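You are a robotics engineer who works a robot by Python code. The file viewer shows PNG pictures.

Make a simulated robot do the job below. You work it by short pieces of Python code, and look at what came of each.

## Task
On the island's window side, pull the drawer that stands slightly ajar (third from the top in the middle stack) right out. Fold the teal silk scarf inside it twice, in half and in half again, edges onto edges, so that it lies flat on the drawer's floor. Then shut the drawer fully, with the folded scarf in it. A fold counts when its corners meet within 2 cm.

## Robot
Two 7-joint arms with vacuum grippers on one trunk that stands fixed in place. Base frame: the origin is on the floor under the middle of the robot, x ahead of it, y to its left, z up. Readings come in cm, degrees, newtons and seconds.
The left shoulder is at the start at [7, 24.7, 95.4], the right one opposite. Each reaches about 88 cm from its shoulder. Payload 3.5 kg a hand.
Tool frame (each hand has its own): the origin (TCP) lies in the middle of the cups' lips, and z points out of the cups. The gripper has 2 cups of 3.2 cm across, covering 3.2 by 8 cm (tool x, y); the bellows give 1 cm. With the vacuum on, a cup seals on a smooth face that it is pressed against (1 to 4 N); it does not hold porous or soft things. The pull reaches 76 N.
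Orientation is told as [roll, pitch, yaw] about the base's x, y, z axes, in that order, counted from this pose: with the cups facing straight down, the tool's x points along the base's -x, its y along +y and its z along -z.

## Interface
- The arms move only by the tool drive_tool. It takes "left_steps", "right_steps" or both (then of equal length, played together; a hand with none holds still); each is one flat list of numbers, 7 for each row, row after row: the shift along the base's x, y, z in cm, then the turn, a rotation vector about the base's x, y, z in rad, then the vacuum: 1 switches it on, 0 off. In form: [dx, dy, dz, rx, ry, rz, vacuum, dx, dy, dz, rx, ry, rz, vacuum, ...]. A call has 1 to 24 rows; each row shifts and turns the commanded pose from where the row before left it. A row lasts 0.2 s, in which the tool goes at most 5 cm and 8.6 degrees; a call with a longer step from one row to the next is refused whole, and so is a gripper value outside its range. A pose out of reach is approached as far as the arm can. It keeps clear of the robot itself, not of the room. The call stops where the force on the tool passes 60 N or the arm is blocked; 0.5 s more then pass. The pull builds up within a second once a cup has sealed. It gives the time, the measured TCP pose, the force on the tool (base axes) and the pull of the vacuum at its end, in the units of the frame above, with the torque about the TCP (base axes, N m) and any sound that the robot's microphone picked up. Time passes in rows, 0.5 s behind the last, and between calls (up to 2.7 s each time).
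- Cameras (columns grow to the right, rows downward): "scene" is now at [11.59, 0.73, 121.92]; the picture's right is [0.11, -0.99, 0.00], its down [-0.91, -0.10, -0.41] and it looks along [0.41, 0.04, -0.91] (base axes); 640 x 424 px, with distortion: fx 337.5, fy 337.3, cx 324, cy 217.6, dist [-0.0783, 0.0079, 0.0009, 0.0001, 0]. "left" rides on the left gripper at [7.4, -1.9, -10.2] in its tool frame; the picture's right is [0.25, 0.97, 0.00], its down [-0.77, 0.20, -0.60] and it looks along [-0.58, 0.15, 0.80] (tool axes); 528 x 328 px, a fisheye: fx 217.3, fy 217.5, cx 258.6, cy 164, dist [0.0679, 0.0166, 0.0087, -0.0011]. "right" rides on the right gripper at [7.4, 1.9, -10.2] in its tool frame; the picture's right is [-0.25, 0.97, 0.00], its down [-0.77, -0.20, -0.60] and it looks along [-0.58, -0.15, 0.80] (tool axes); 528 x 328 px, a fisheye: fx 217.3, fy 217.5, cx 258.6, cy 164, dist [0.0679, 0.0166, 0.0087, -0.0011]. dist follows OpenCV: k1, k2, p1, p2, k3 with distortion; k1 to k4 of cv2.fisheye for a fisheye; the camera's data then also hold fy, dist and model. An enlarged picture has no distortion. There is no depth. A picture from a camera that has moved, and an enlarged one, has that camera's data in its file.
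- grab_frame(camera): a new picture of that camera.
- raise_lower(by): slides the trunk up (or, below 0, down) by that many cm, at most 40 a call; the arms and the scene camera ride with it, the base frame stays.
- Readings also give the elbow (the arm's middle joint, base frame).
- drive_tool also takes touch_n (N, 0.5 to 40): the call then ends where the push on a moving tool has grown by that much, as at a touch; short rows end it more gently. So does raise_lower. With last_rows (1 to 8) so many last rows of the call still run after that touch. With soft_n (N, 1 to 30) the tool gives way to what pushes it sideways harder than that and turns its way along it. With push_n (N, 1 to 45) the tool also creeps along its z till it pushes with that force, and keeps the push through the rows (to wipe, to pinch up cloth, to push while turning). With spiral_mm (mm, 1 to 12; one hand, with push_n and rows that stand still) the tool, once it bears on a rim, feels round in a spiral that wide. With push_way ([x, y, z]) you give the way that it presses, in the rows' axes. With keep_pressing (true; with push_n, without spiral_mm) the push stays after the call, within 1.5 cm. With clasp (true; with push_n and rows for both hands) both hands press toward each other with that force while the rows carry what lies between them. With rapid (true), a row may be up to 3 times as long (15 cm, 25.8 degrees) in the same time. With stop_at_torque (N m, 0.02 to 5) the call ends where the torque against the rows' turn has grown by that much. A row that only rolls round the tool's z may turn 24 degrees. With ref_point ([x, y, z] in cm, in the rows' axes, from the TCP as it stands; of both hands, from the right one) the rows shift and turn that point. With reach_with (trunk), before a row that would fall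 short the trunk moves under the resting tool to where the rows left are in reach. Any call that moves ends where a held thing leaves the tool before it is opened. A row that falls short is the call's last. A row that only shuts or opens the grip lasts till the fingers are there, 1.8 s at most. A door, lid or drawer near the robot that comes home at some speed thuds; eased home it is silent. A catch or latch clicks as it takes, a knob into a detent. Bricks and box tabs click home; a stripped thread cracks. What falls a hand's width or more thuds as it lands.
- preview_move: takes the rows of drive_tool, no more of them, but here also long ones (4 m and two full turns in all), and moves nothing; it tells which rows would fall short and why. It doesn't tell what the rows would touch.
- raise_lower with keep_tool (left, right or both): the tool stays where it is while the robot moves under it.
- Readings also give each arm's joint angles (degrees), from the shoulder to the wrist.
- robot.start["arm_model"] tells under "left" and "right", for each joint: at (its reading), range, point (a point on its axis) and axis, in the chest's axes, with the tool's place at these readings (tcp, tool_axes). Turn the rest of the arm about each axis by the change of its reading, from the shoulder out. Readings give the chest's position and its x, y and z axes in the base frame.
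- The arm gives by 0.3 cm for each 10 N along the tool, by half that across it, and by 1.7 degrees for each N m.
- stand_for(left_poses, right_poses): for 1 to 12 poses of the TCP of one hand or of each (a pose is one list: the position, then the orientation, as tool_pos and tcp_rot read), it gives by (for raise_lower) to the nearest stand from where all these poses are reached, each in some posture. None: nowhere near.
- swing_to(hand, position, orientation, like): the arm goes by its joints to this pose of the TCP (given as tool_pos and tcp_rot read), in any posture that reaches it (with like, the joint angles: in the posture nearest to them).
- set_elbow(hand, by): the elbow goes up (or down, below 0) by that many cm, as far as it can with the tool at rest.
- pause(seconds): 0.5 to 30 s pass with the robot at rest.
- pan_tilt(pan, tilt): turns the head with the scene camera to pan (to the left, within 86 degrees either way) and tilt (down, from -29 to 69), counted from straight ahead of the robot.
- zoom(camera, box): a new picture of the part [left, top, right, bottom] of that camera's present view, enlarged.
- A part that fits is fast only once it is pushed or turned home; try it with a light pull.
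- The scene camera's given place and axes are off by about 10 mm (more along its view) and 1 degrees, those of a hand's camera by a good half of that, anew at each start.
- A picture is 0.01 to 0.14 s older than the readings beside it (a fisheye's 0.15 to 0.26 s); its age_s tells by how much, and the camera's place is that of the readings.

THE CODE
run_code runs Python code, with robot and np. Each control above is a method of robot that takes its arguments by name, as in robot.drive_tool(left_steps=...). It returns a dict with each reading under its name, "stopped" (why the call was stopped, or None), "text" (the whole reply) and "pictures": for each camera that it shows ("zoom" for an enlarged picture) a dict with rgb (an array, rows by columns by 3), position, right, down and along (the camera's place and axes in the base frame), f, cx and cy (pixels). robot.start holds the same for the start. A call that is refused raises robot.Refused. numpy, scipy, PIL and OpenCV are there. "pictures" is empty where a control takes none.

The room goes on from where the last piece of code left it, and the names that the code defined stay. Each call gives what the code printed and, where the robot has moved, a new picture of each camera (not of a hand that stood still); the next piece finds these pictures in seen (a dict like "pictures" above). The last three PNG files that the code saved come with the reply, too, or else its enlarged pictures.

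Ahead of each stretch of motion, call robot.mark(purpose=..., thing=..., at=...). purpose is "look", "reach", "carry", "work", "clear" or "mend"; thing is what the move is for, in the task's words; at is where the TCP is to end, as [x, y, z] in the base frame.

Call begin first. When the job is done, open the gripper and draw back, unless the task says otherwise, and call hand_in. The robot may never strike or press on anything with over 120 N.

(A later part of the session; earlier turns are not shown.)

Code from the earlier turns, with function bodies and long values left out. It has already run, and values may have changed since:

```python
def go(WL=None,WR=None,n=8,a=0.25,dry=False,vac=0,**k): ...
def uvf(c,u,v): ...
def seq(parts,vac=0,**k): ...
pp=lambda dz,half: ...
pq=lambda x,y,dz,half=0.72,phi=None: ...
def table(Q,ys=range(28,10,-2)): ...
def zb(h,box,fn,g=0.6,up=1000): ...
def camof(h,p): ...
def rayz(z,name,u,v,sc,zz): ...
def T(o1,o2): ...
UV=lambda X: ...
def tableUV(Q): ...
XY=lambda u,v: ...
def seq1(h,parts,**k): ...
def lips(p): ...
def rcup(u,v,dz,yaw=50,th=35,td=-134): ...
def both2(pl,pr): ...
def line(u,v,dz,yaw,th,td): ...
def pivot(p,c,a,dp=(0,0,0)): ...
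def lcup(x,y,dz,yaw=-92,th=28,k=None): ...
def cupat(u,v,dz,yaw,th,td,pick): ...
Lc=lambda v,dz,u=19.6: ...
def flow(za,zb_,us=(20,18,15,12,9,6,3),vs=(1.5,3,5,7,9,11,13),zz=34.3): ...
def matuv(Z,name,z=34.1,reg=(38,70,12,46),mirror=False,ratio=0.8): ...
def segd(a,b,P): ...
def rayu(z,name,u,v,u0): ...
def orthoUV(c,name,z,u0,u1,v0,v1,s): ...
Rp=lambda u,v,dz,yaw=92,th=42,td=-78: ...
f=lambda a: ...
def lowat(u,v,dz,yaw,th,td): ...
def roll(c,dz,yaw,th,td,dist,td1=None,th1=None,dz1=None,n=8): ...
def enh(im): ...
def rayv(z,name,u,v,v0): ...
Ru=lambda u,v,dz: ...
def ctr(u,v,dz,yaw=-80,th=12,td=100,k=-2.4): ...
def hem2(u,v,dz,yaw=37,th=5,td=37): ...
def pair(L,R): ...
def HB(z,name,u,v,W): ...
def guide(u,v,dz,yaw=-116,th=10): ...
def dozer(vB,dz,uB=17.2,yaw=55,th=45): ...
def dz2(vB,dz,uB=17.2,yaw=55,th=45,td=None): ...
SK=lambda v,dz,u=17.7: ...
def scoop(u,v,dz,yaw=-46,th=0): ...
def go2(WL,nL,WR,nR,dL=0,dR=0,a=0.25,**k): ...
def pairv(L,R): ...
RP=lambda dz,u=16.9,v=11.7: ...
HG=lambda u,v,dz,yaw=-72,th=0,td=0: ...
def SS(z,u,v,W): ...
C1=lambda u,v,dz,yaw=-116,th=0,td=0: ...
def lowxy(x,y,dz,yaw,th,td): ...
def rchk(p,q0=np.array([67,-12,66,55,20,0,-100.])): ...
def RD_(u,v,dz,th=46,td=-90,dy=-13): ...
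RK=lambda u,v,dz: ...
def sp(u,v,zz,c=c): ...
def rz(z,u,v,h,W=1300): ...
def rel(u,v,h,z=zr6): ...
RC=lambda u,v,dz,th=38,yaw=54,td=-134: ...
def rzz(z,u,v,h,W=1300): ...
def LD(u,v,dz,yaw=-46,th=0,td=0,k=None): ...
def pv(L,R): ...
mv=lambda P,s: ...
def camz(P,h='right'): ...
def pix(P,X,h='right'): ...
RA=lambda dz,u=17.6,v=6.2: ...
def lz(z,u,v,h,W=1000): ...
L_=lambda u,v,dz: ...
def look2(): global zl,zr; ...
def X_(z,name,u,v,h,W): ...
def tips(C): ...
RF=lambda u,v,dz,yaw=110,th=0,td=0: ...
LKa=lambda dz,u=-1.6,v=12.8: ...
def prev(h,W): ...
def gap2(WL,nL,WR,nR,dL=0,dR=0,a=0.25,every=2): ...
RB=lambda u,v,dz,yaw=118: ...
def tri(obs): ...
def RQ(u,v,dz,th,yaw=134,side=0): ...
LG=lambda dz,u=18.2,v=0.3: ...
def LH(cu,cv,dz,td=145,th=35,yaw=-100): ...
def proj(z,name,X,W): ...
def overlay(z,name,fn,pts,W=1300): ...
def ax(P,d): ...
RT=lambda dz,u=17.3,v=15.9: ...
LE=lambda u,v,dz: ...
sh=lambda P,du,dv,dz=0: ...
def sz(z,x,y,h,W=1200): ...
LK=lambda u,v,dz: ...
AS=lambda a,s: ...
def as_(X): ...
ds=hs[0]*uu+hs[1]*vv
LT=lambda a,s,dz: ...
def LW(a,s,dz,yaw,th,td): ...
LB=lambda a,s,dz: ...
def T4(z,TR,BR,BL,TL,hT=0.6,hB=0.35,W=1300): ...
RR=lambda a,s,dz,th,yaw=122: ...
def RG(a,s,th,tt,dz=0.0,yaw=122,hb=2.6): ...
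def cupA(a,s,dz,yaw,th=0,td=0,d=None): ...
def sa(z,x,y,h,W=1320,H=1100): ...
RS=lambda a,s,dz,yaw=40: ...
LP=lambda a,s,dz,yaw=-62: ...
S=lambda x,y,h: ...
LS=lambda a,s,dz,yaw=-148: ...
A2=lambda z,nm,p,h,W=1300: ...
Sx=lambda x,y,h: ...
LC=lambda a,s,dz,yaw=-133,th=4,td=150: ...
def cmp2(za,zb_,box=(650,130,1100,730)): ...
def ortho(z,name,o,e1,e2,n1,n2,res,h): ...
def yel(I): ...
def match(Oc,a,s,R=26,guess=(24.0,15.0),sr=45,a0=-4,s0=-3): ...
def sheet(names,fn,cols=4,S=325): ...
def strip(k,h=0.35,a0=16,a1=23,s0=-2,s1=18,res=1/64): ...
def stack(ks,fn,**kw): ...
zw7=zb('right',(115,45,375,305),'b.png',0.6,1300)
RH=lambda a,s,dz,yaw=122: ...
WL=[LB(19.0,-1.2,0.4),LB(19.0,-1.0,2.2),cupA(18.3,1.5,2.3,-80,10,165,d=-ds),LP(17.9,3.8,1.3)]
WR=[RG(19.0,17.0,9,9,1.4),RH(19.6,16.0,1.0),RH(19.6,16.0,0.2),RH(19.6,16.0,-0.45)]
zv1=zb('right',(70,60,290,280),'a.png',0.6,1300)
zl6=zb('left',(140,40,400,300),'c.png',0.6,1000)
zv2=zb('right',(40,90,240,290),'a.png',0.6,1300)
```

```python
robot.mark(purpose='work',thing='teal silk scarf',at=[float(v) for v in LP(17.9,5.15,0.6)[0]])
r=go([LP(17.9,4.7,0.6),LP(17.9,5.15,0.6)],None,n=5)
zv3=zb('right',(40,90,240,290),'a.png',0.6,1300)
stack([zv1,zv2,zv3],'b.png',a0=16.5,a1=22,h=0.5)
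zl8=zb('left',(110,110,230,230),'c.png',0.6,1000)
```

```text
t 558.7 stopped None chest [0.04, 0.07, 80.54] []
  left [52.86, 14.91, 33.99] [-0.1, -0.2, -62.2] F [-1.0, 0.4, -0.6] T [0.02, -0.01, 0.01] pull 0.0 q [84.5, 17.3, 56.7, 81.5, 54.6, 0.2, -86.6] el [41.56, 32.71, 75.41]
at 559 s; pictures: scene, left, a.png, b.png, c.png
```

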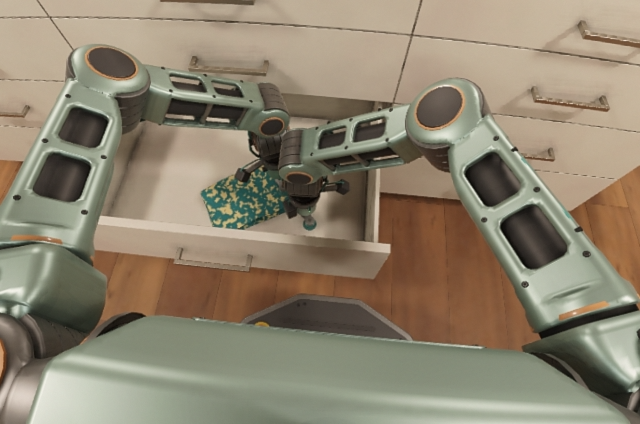

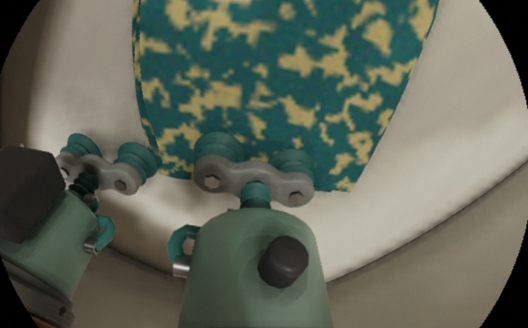

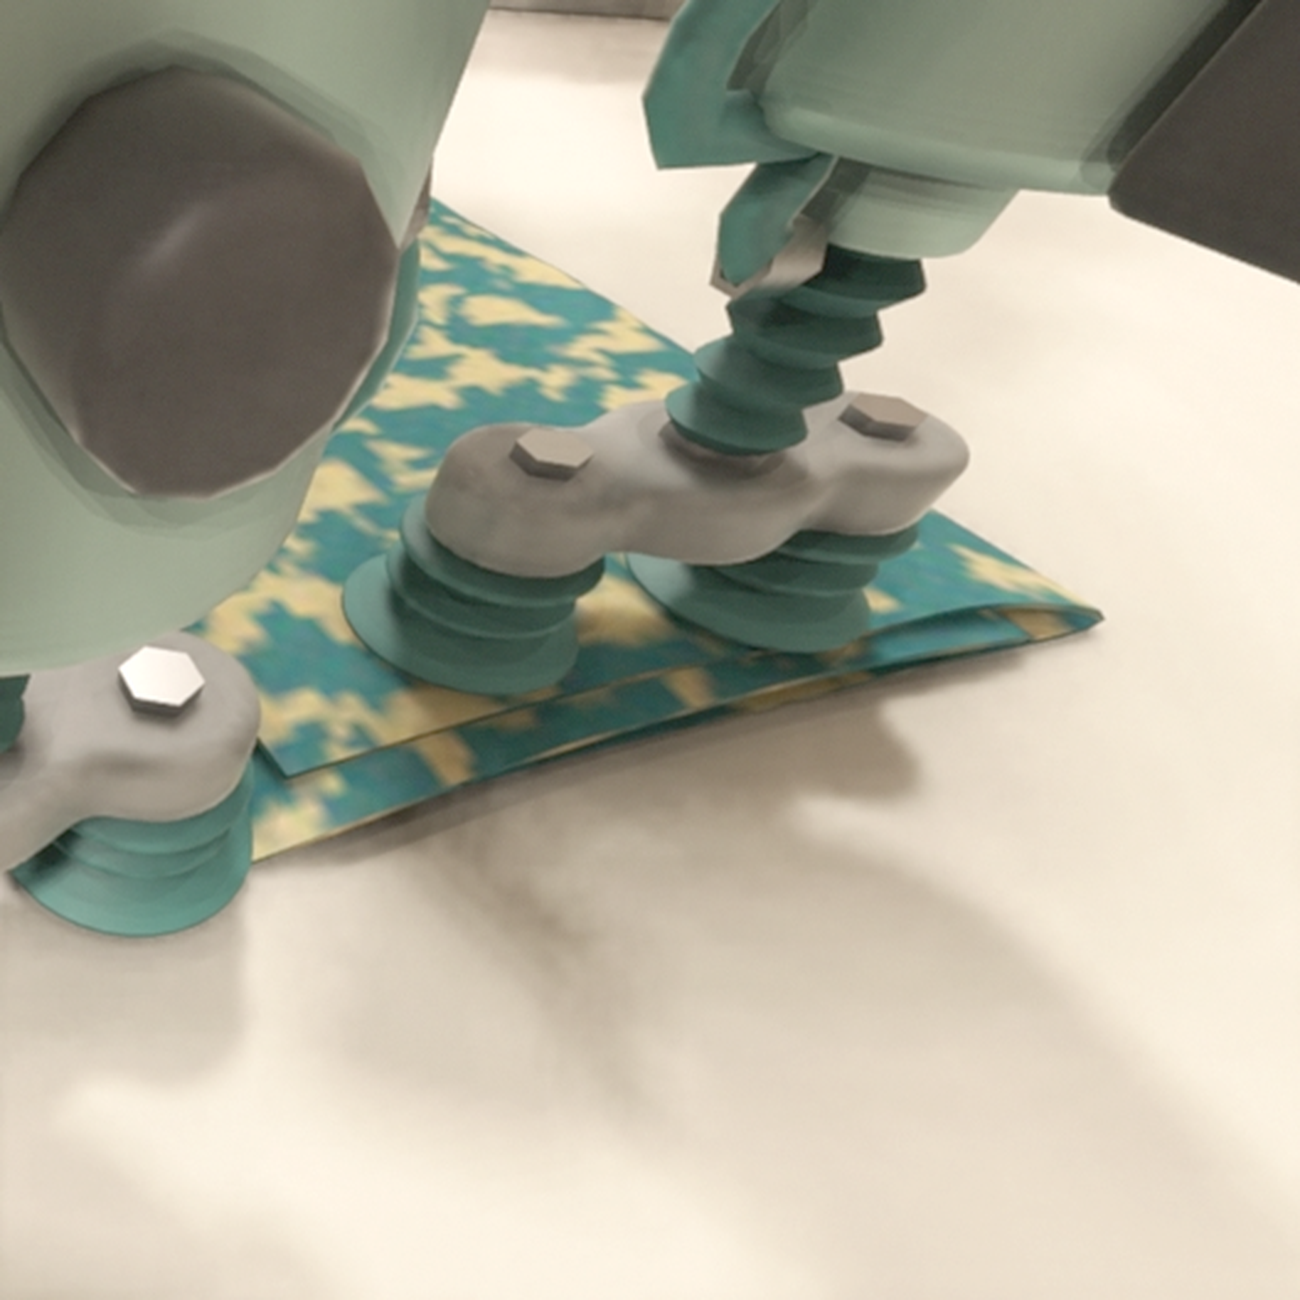

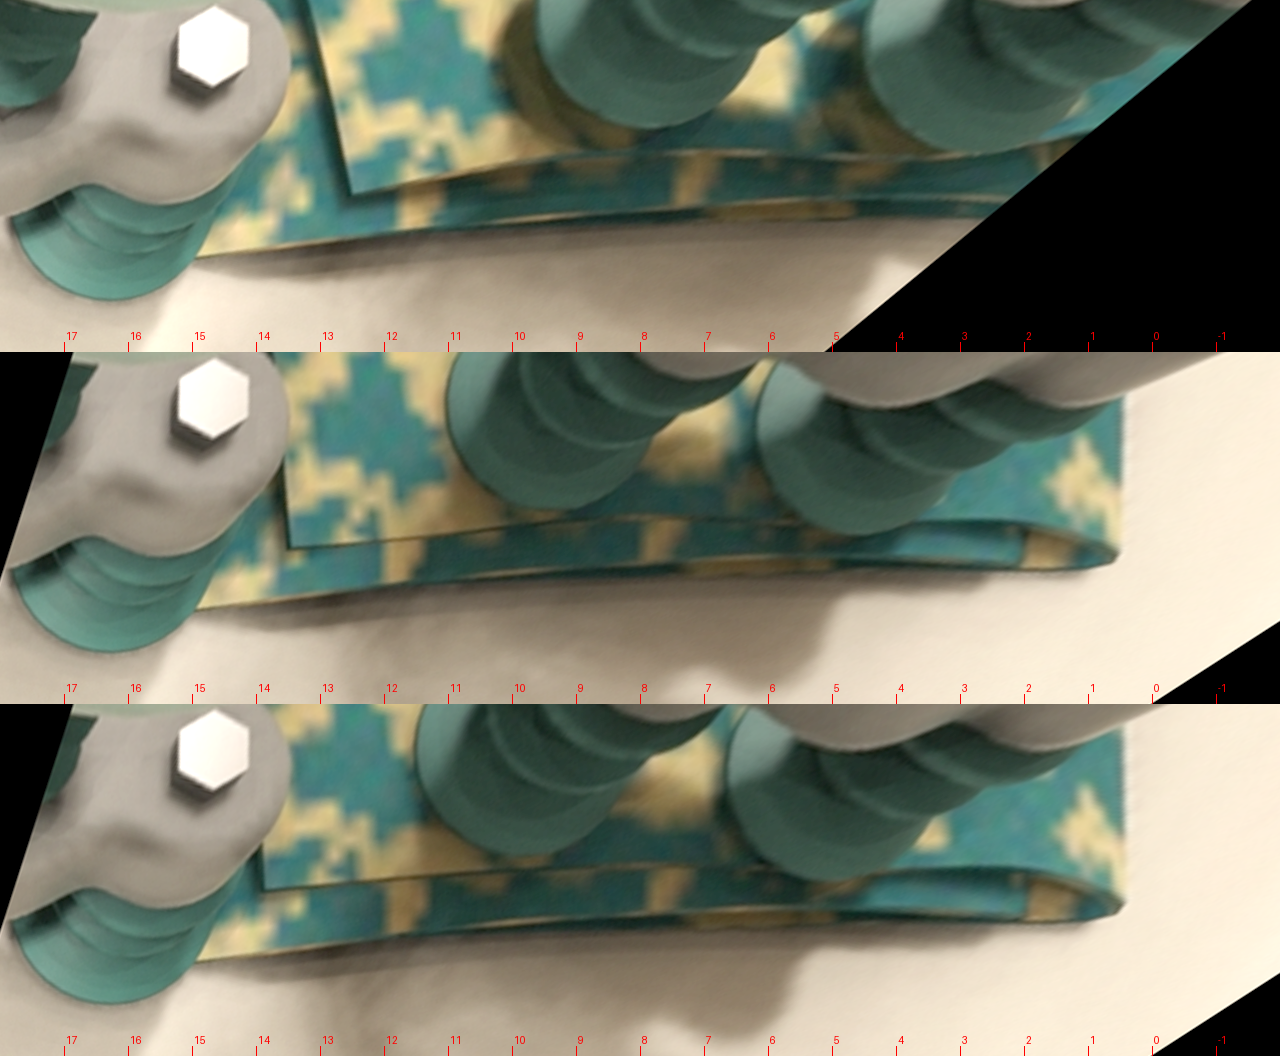

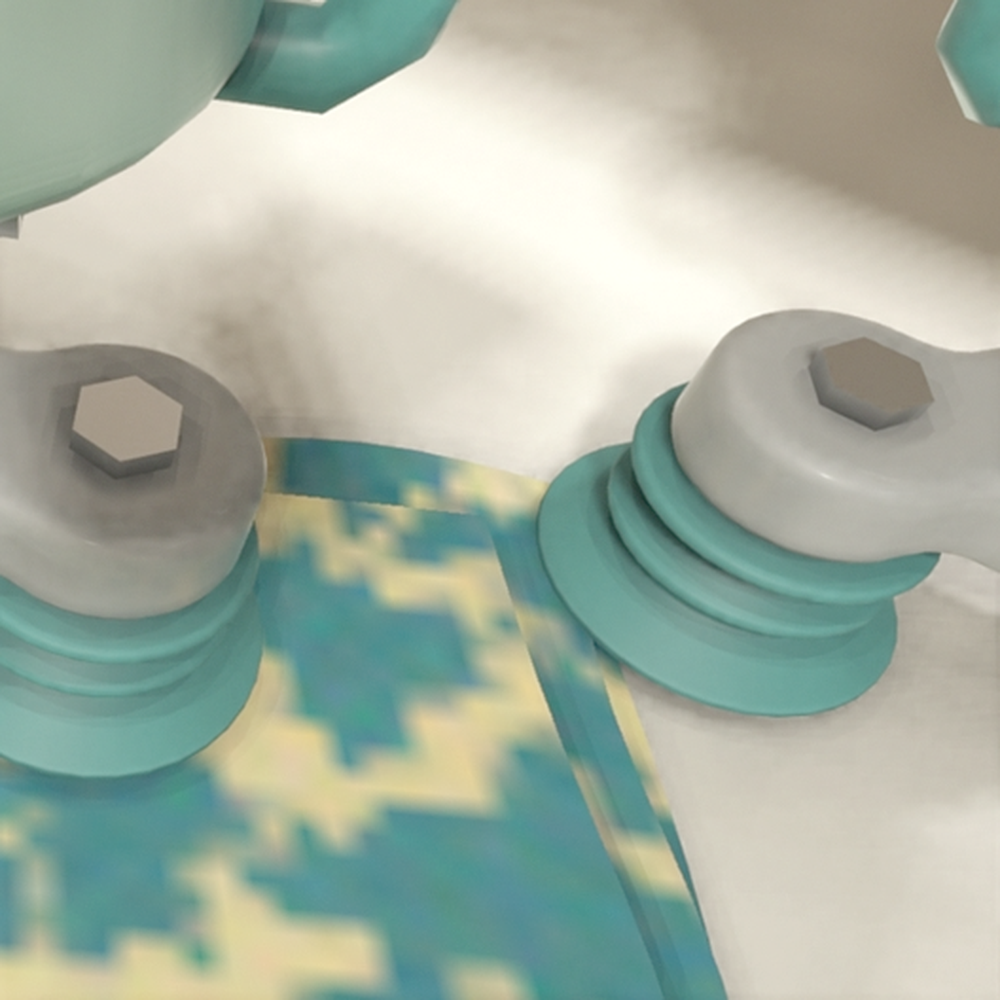

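```python
WR=[RH(19.6,16.0,0.3),RH(19.6,16.3,1.0),RH(19.0,18.0,1.3)]
WL=[LP(17.9,5.2,1.2),LP(17.9,4.9,2.0)]
robot.mark(purpose='clear',thing='teal silk scarf',at=[float(v) for v in WR[-1][0]])
r=go2(WL,5,WR,8,dL=4)
zv4=zb('right',(40,90,240,290),'a.png',0.6,1300)
zv4t=zb('right',(130,125,210,205),'b.png',0.6,1300)
zl9=zb('left',(110,110,230,230),'c.png',0.6,1300)
```

```text
t 560.9 stopped None chest [-0.03, 0.14, 80.62] []
  left [53.01, 15.2, 35.26] [-0.1, -0.2, -62.2] F [0.7, 0.2, -0.8] T [0.01, 0.01, -0.01] pull 0.0 q [85.3, 18.3, 58.3, 82.7, 56.4, 0.4, -86.8] el [41.54, 33.57, 76.14]
  right [42.72, 7.11, 34.5] [-0.1, -0.4, 121.7] F [-0.5, 0.1, 0.0] T [0.01, 0.03, -0.01] pull 0.0 q [85.5, -13.2, 53.6, 80.0, 54.1, -1.3, -116.6] el [41.34, -13.88, 76.39]
at 561 s; pictures: scene, right, left, a.png, b.png, c.png
```

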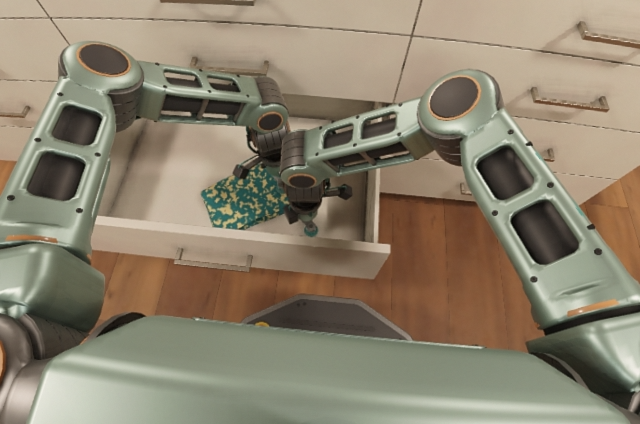

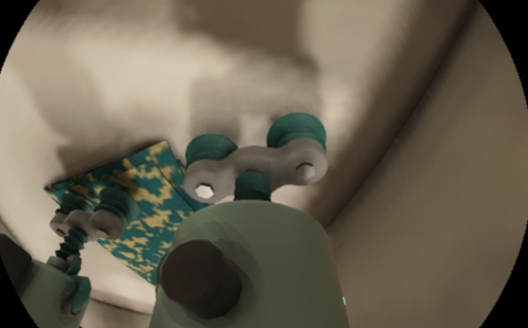

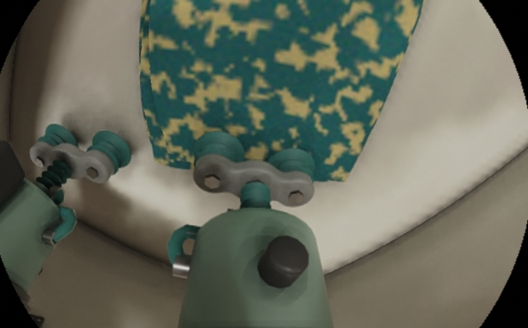

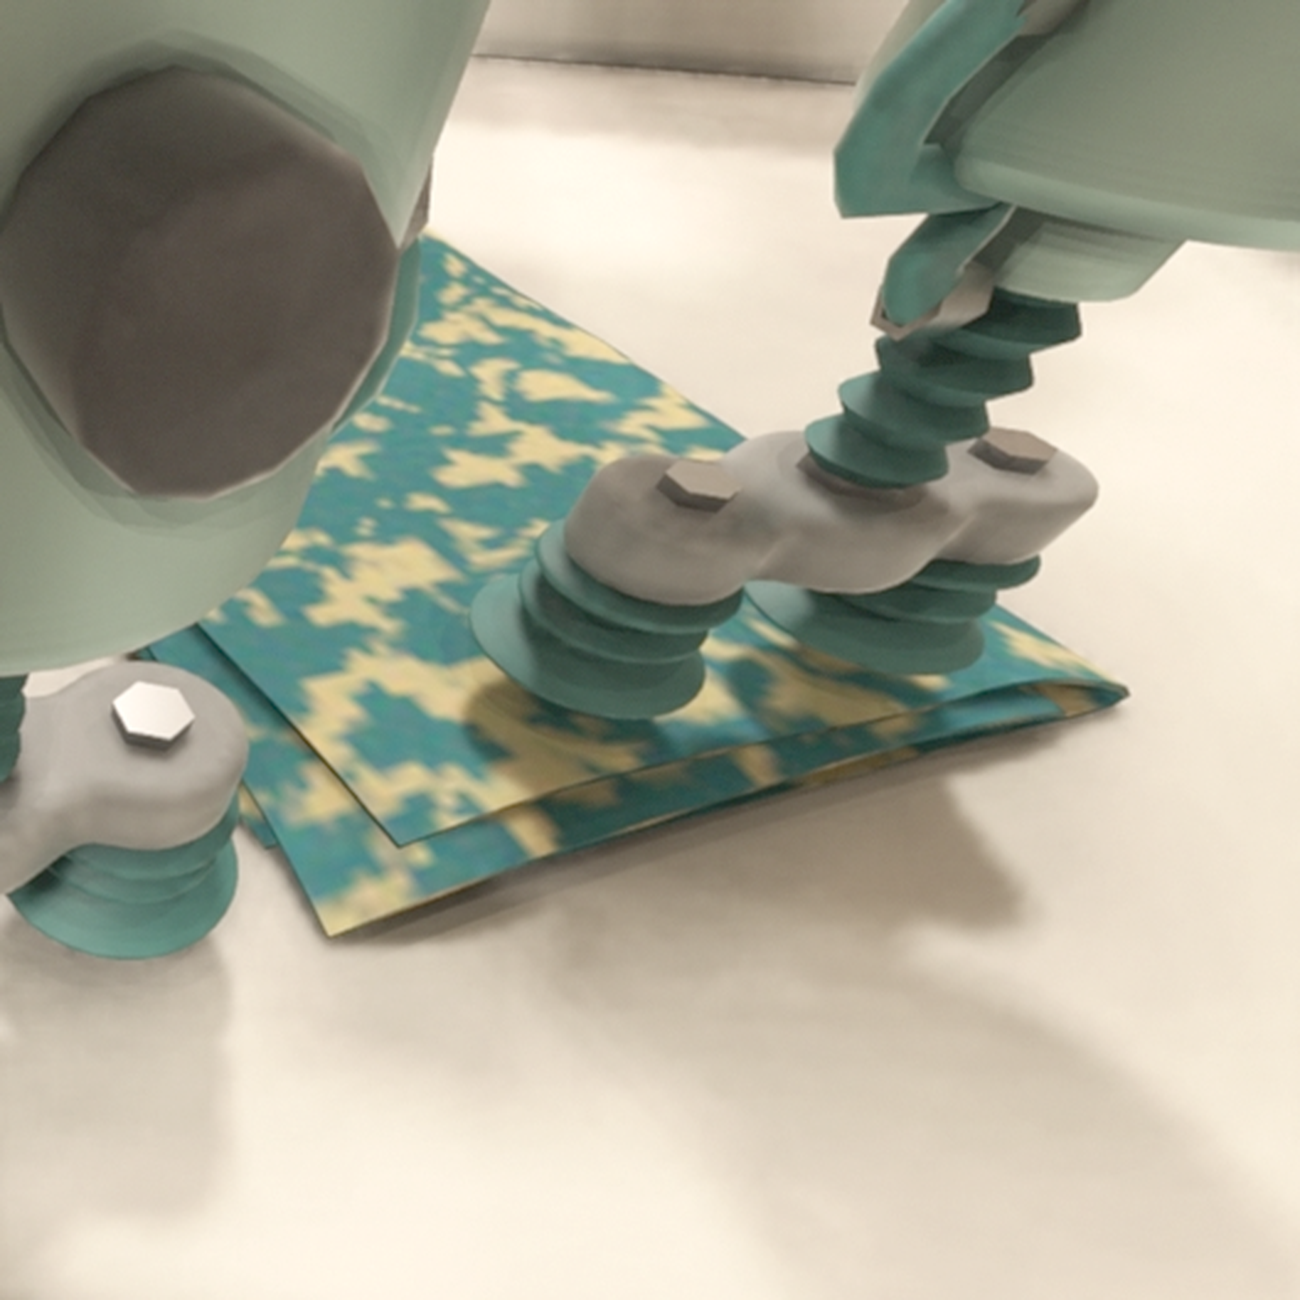

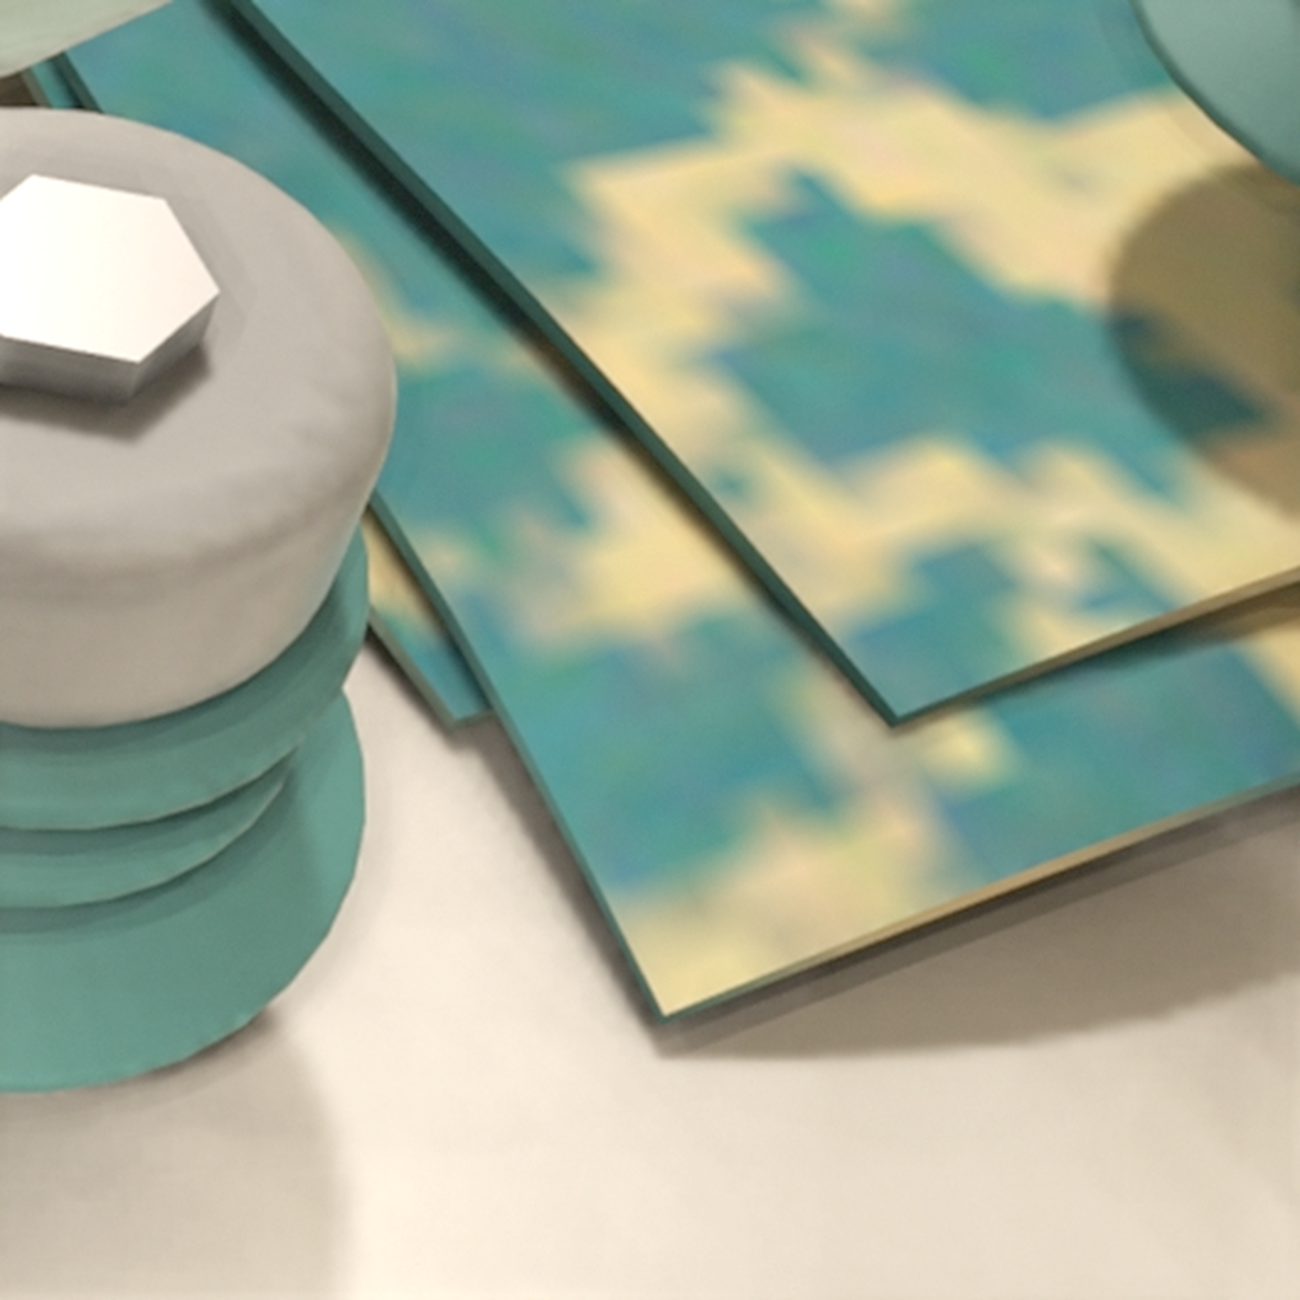

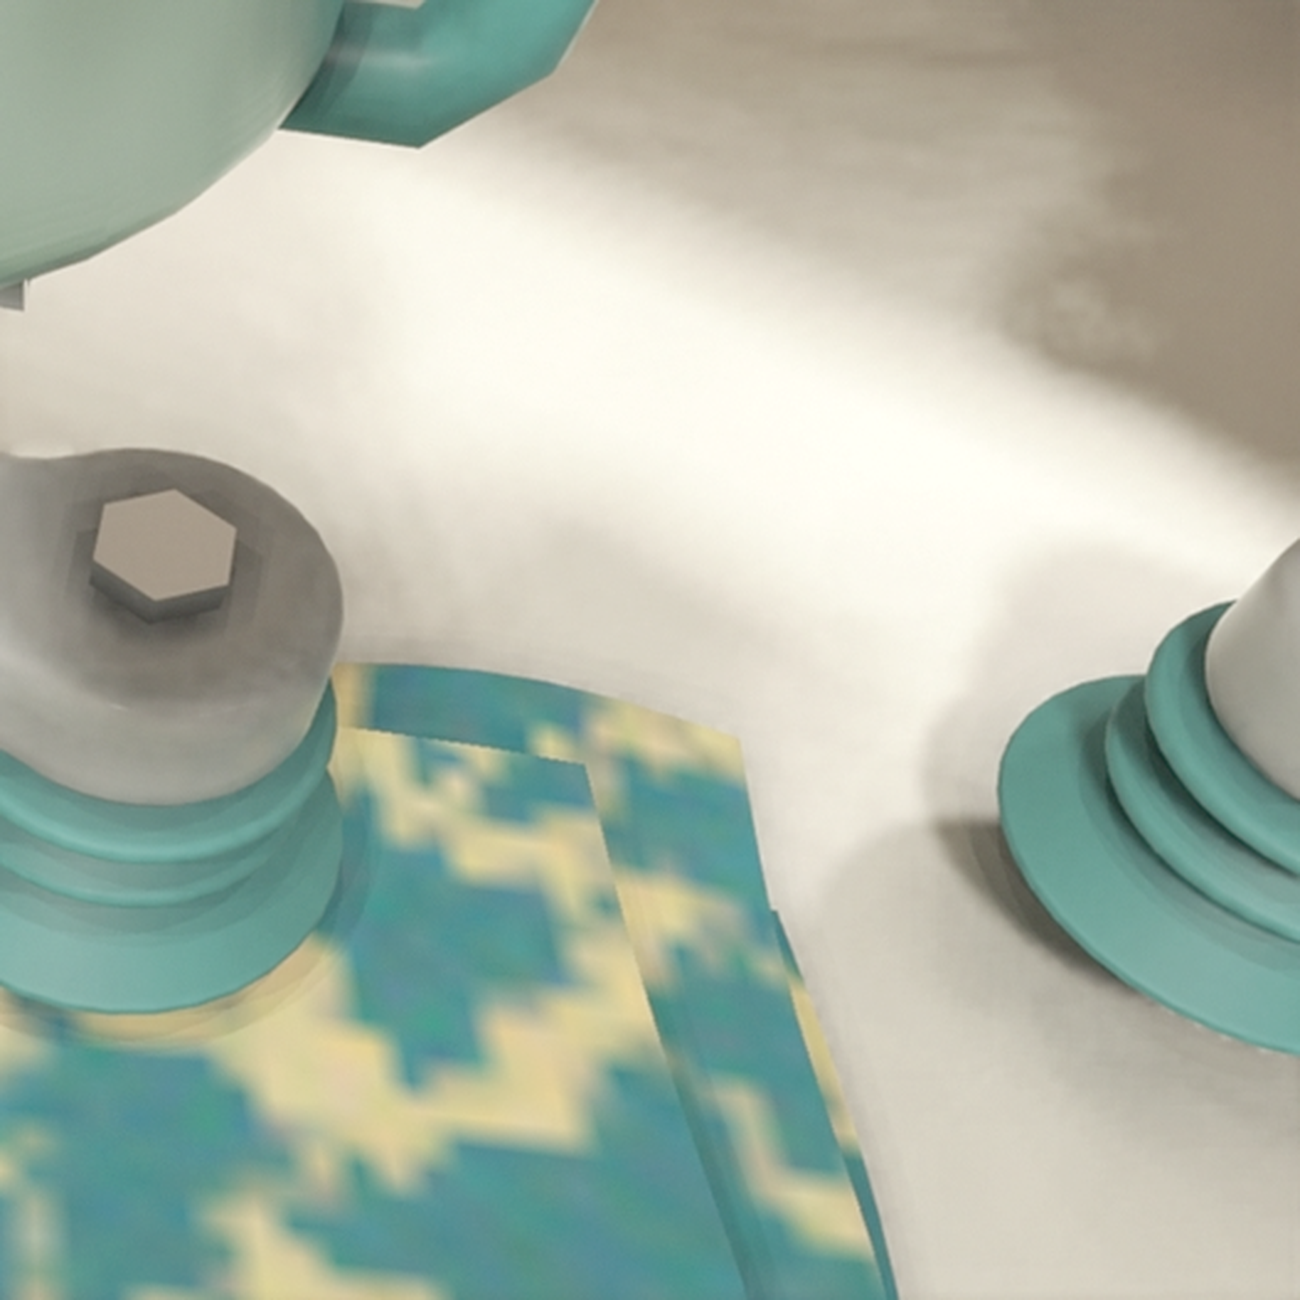

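```python
Q={}
for k,pr_,pl_ in (('TR',(897,718),(586,765)),('BR',(665,1018),(740,738)),('BL',(454,724),(778,910))):
    X,e=tri([(zv4t,'right',*pr_,1300),(zl9,'left',*pl_,1300)]); Q[k]=X; print(k,as_(X),e)
for a,b in (('TR','BR'),('TR','BL'),('BR','BL')): print(a,b,round(np.linalg.norm(Q[a]-Q[b]),2))
stack(['zq0',zv4],'a.png',a0=16.5,a1=22,h=0.3)
im=strip(zv4,h=0.15,a0=18.5,a1=21.5,s0=8,s1=17,res=1/140); im.save('b.png')
z=zb('right',(120,135,180,175),'c.png',0.4,1300)
```

```text
TR [19.58 13.8   0.59] [0.1, 0.1]
BR [20.45 15.25  0.12] [0.09, 0.09]
BL [18.82 15.35  0.08] [0.09, 0.09]
TR BR 1.75
TR BL 1.8
BR BL 1.63
at 561 s; pictures: a.png, b.png, c.png
```

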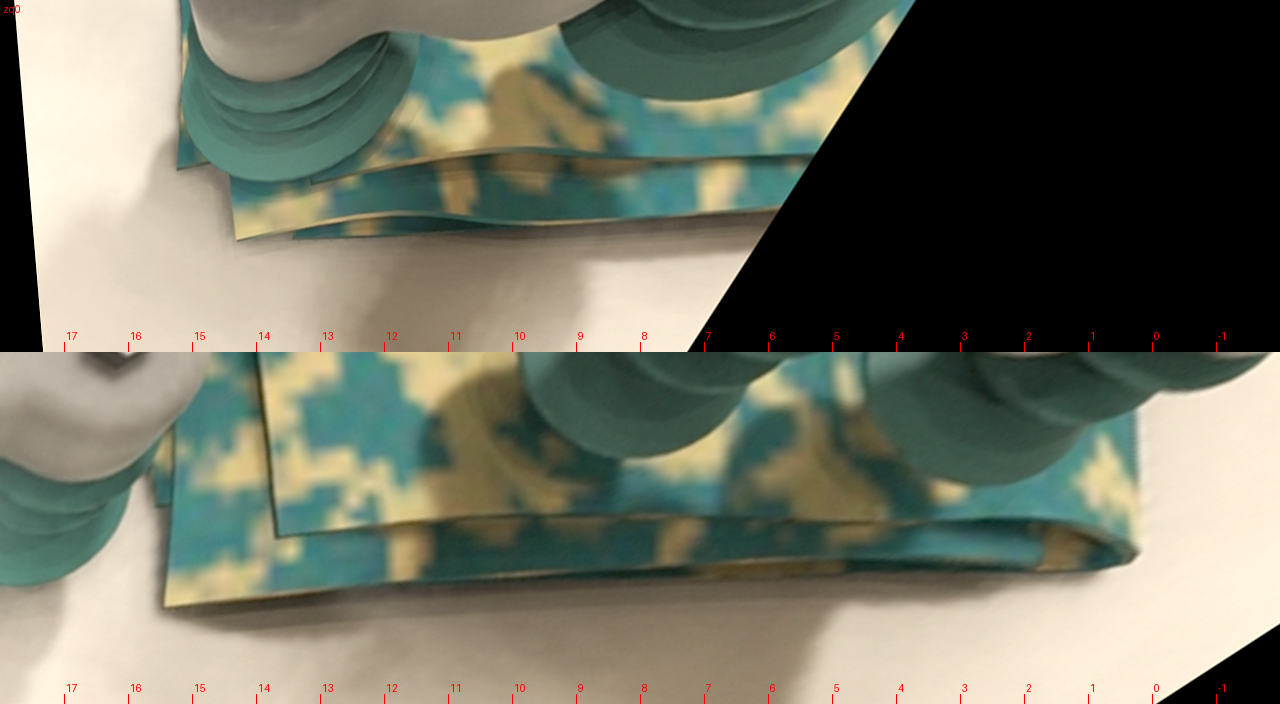

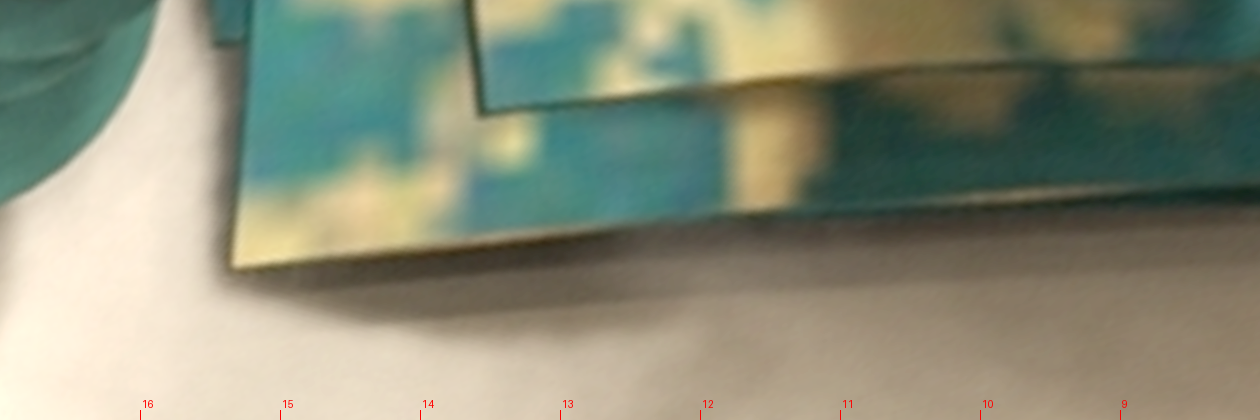

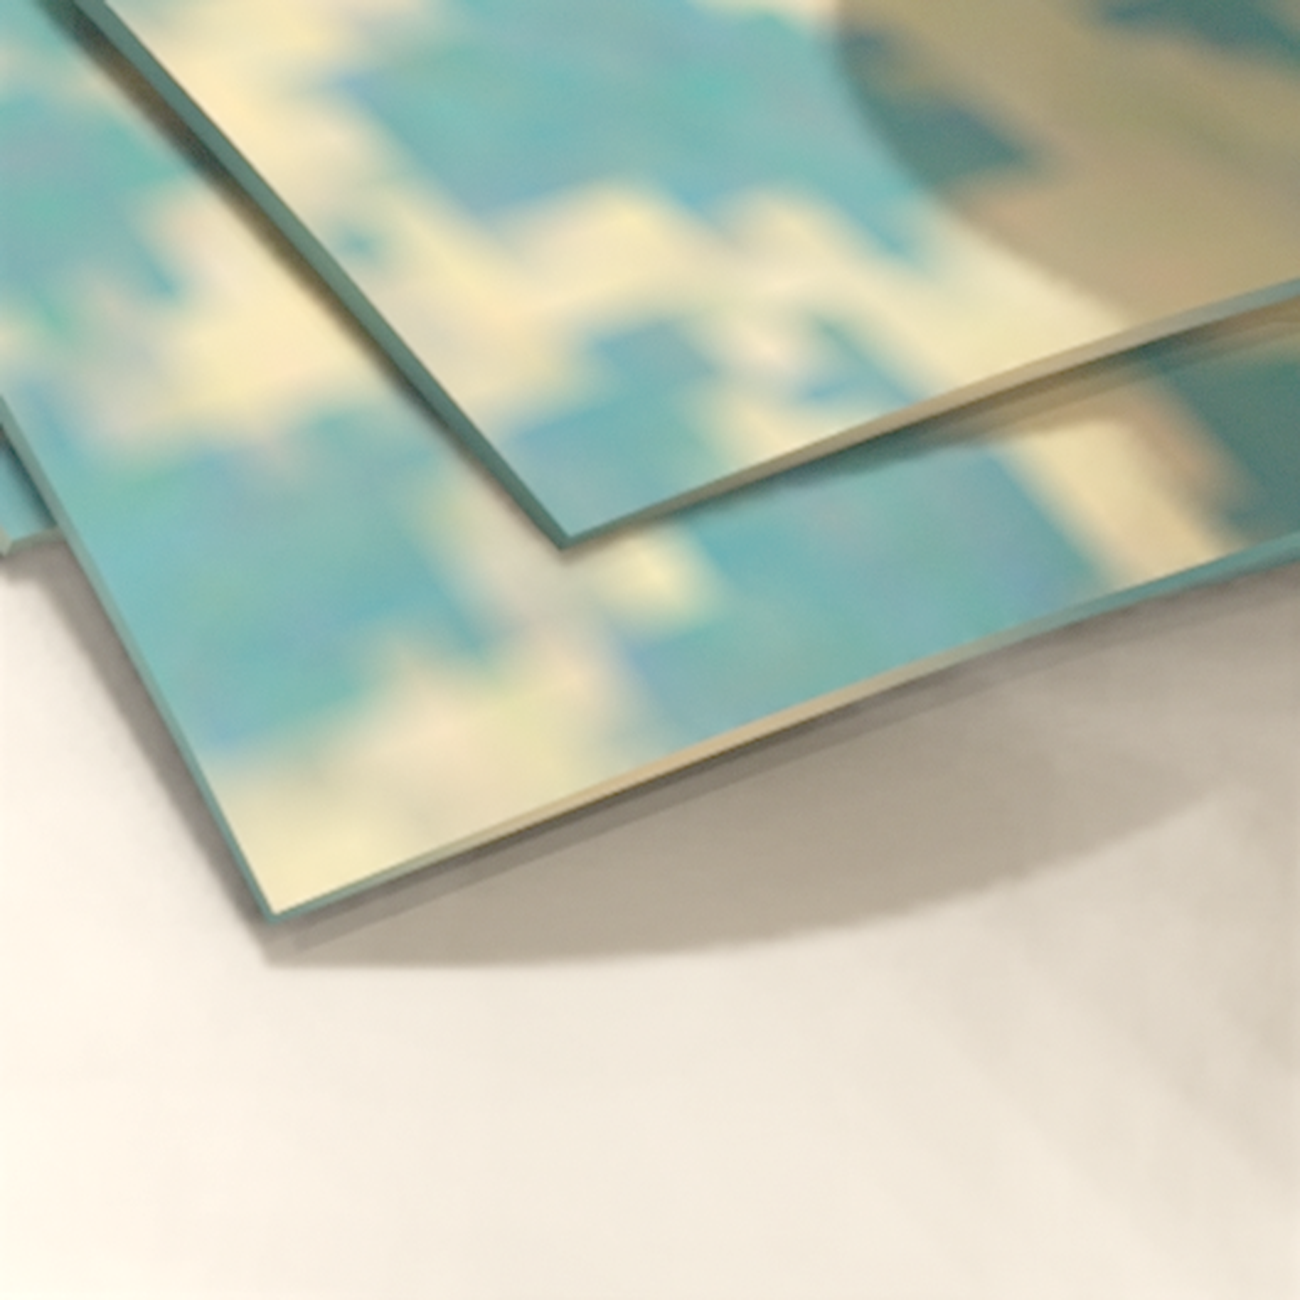

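```python
WR=[RH(20.5,16.8,1.0),RH(20.7,16.4,0.3),RH(20.7,16.4,-0.35)]
WL=[LP(17.9,4.3,1.2),LP(17.9,4.2,0.62)]
robot.mark(purpose='reach',thing='teal silk scarf',at=[float(v) for v in WR[-1][0]])
r=go2(WL,6,WR,7)
zv5=zb('right',(130,125,230,225),'a.png',0.6,1000)
robot.mark(purpose='work',thing='teal silk scarf',at=[float(v) for v in RH(19.95,16.35,-0.35)[0]])
r=go2([LP(17.9,4.8,0.62)],5,[RH(19.95,16.35,-0.35)],5)
zv6=zb('right',(130,125,230,225),'b.png',0.5,1300)
zl10=zb('left',(110,110,230,230),'c.png',0.6,1300)
```

```text
t 562.6 stopped None chest [-0.03, 0.15, 80.63] []
  left [53.66, 15.53, 34.02] [-0.1, -0.2, -62.2] F [0.1, 0.1, -0.2] T [0.03, 0.02, -0.02] pull 0.1 q [84.1, 17.7, 57.3, 79.8, 55.0, -0.3, -88.4] el [41.64, 33.08, 75.22]
  right [45.0, 6.48, 33.07] [-0.1, -0.4, 121.7] F [0.3, 0.1, 1.6] T [-0.02, 0.03, 0.04] pull 0.1 q [84.1, -13.4, 51.1, 74.5, 51.9, -3.8, -120.4] el [40.84, -14.08, 75.19]
t 563.8 stopped None chest [-0.03, 0.15, 80.62] []
  left [53.14, 15.1, 33.84] [-0.1, -0.2, -62.2] F [0.1, -0.6, 0.1] T [-0.02, -0.01, -0.02] pull 0.1 q [84.0, 17.6, 57.4, 80.6, 55.0, 0.3, -87.6] el [41.37, 33.1, 75.43]
  right [44.8, 7.13, 33.13] [-0.1, -0.4, 121.7] F [0.2, -0.5, 1.2] T [0.0, 0.04, 0.0] pull 0.1 q [83.9, -14.3, 51.1, 73.9, 52.0, -4.0, -120.0] el [40.3, -13.38, 75.08]
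at 564 s; pictures: scene, right, left, a.png, b.png, c.png
```

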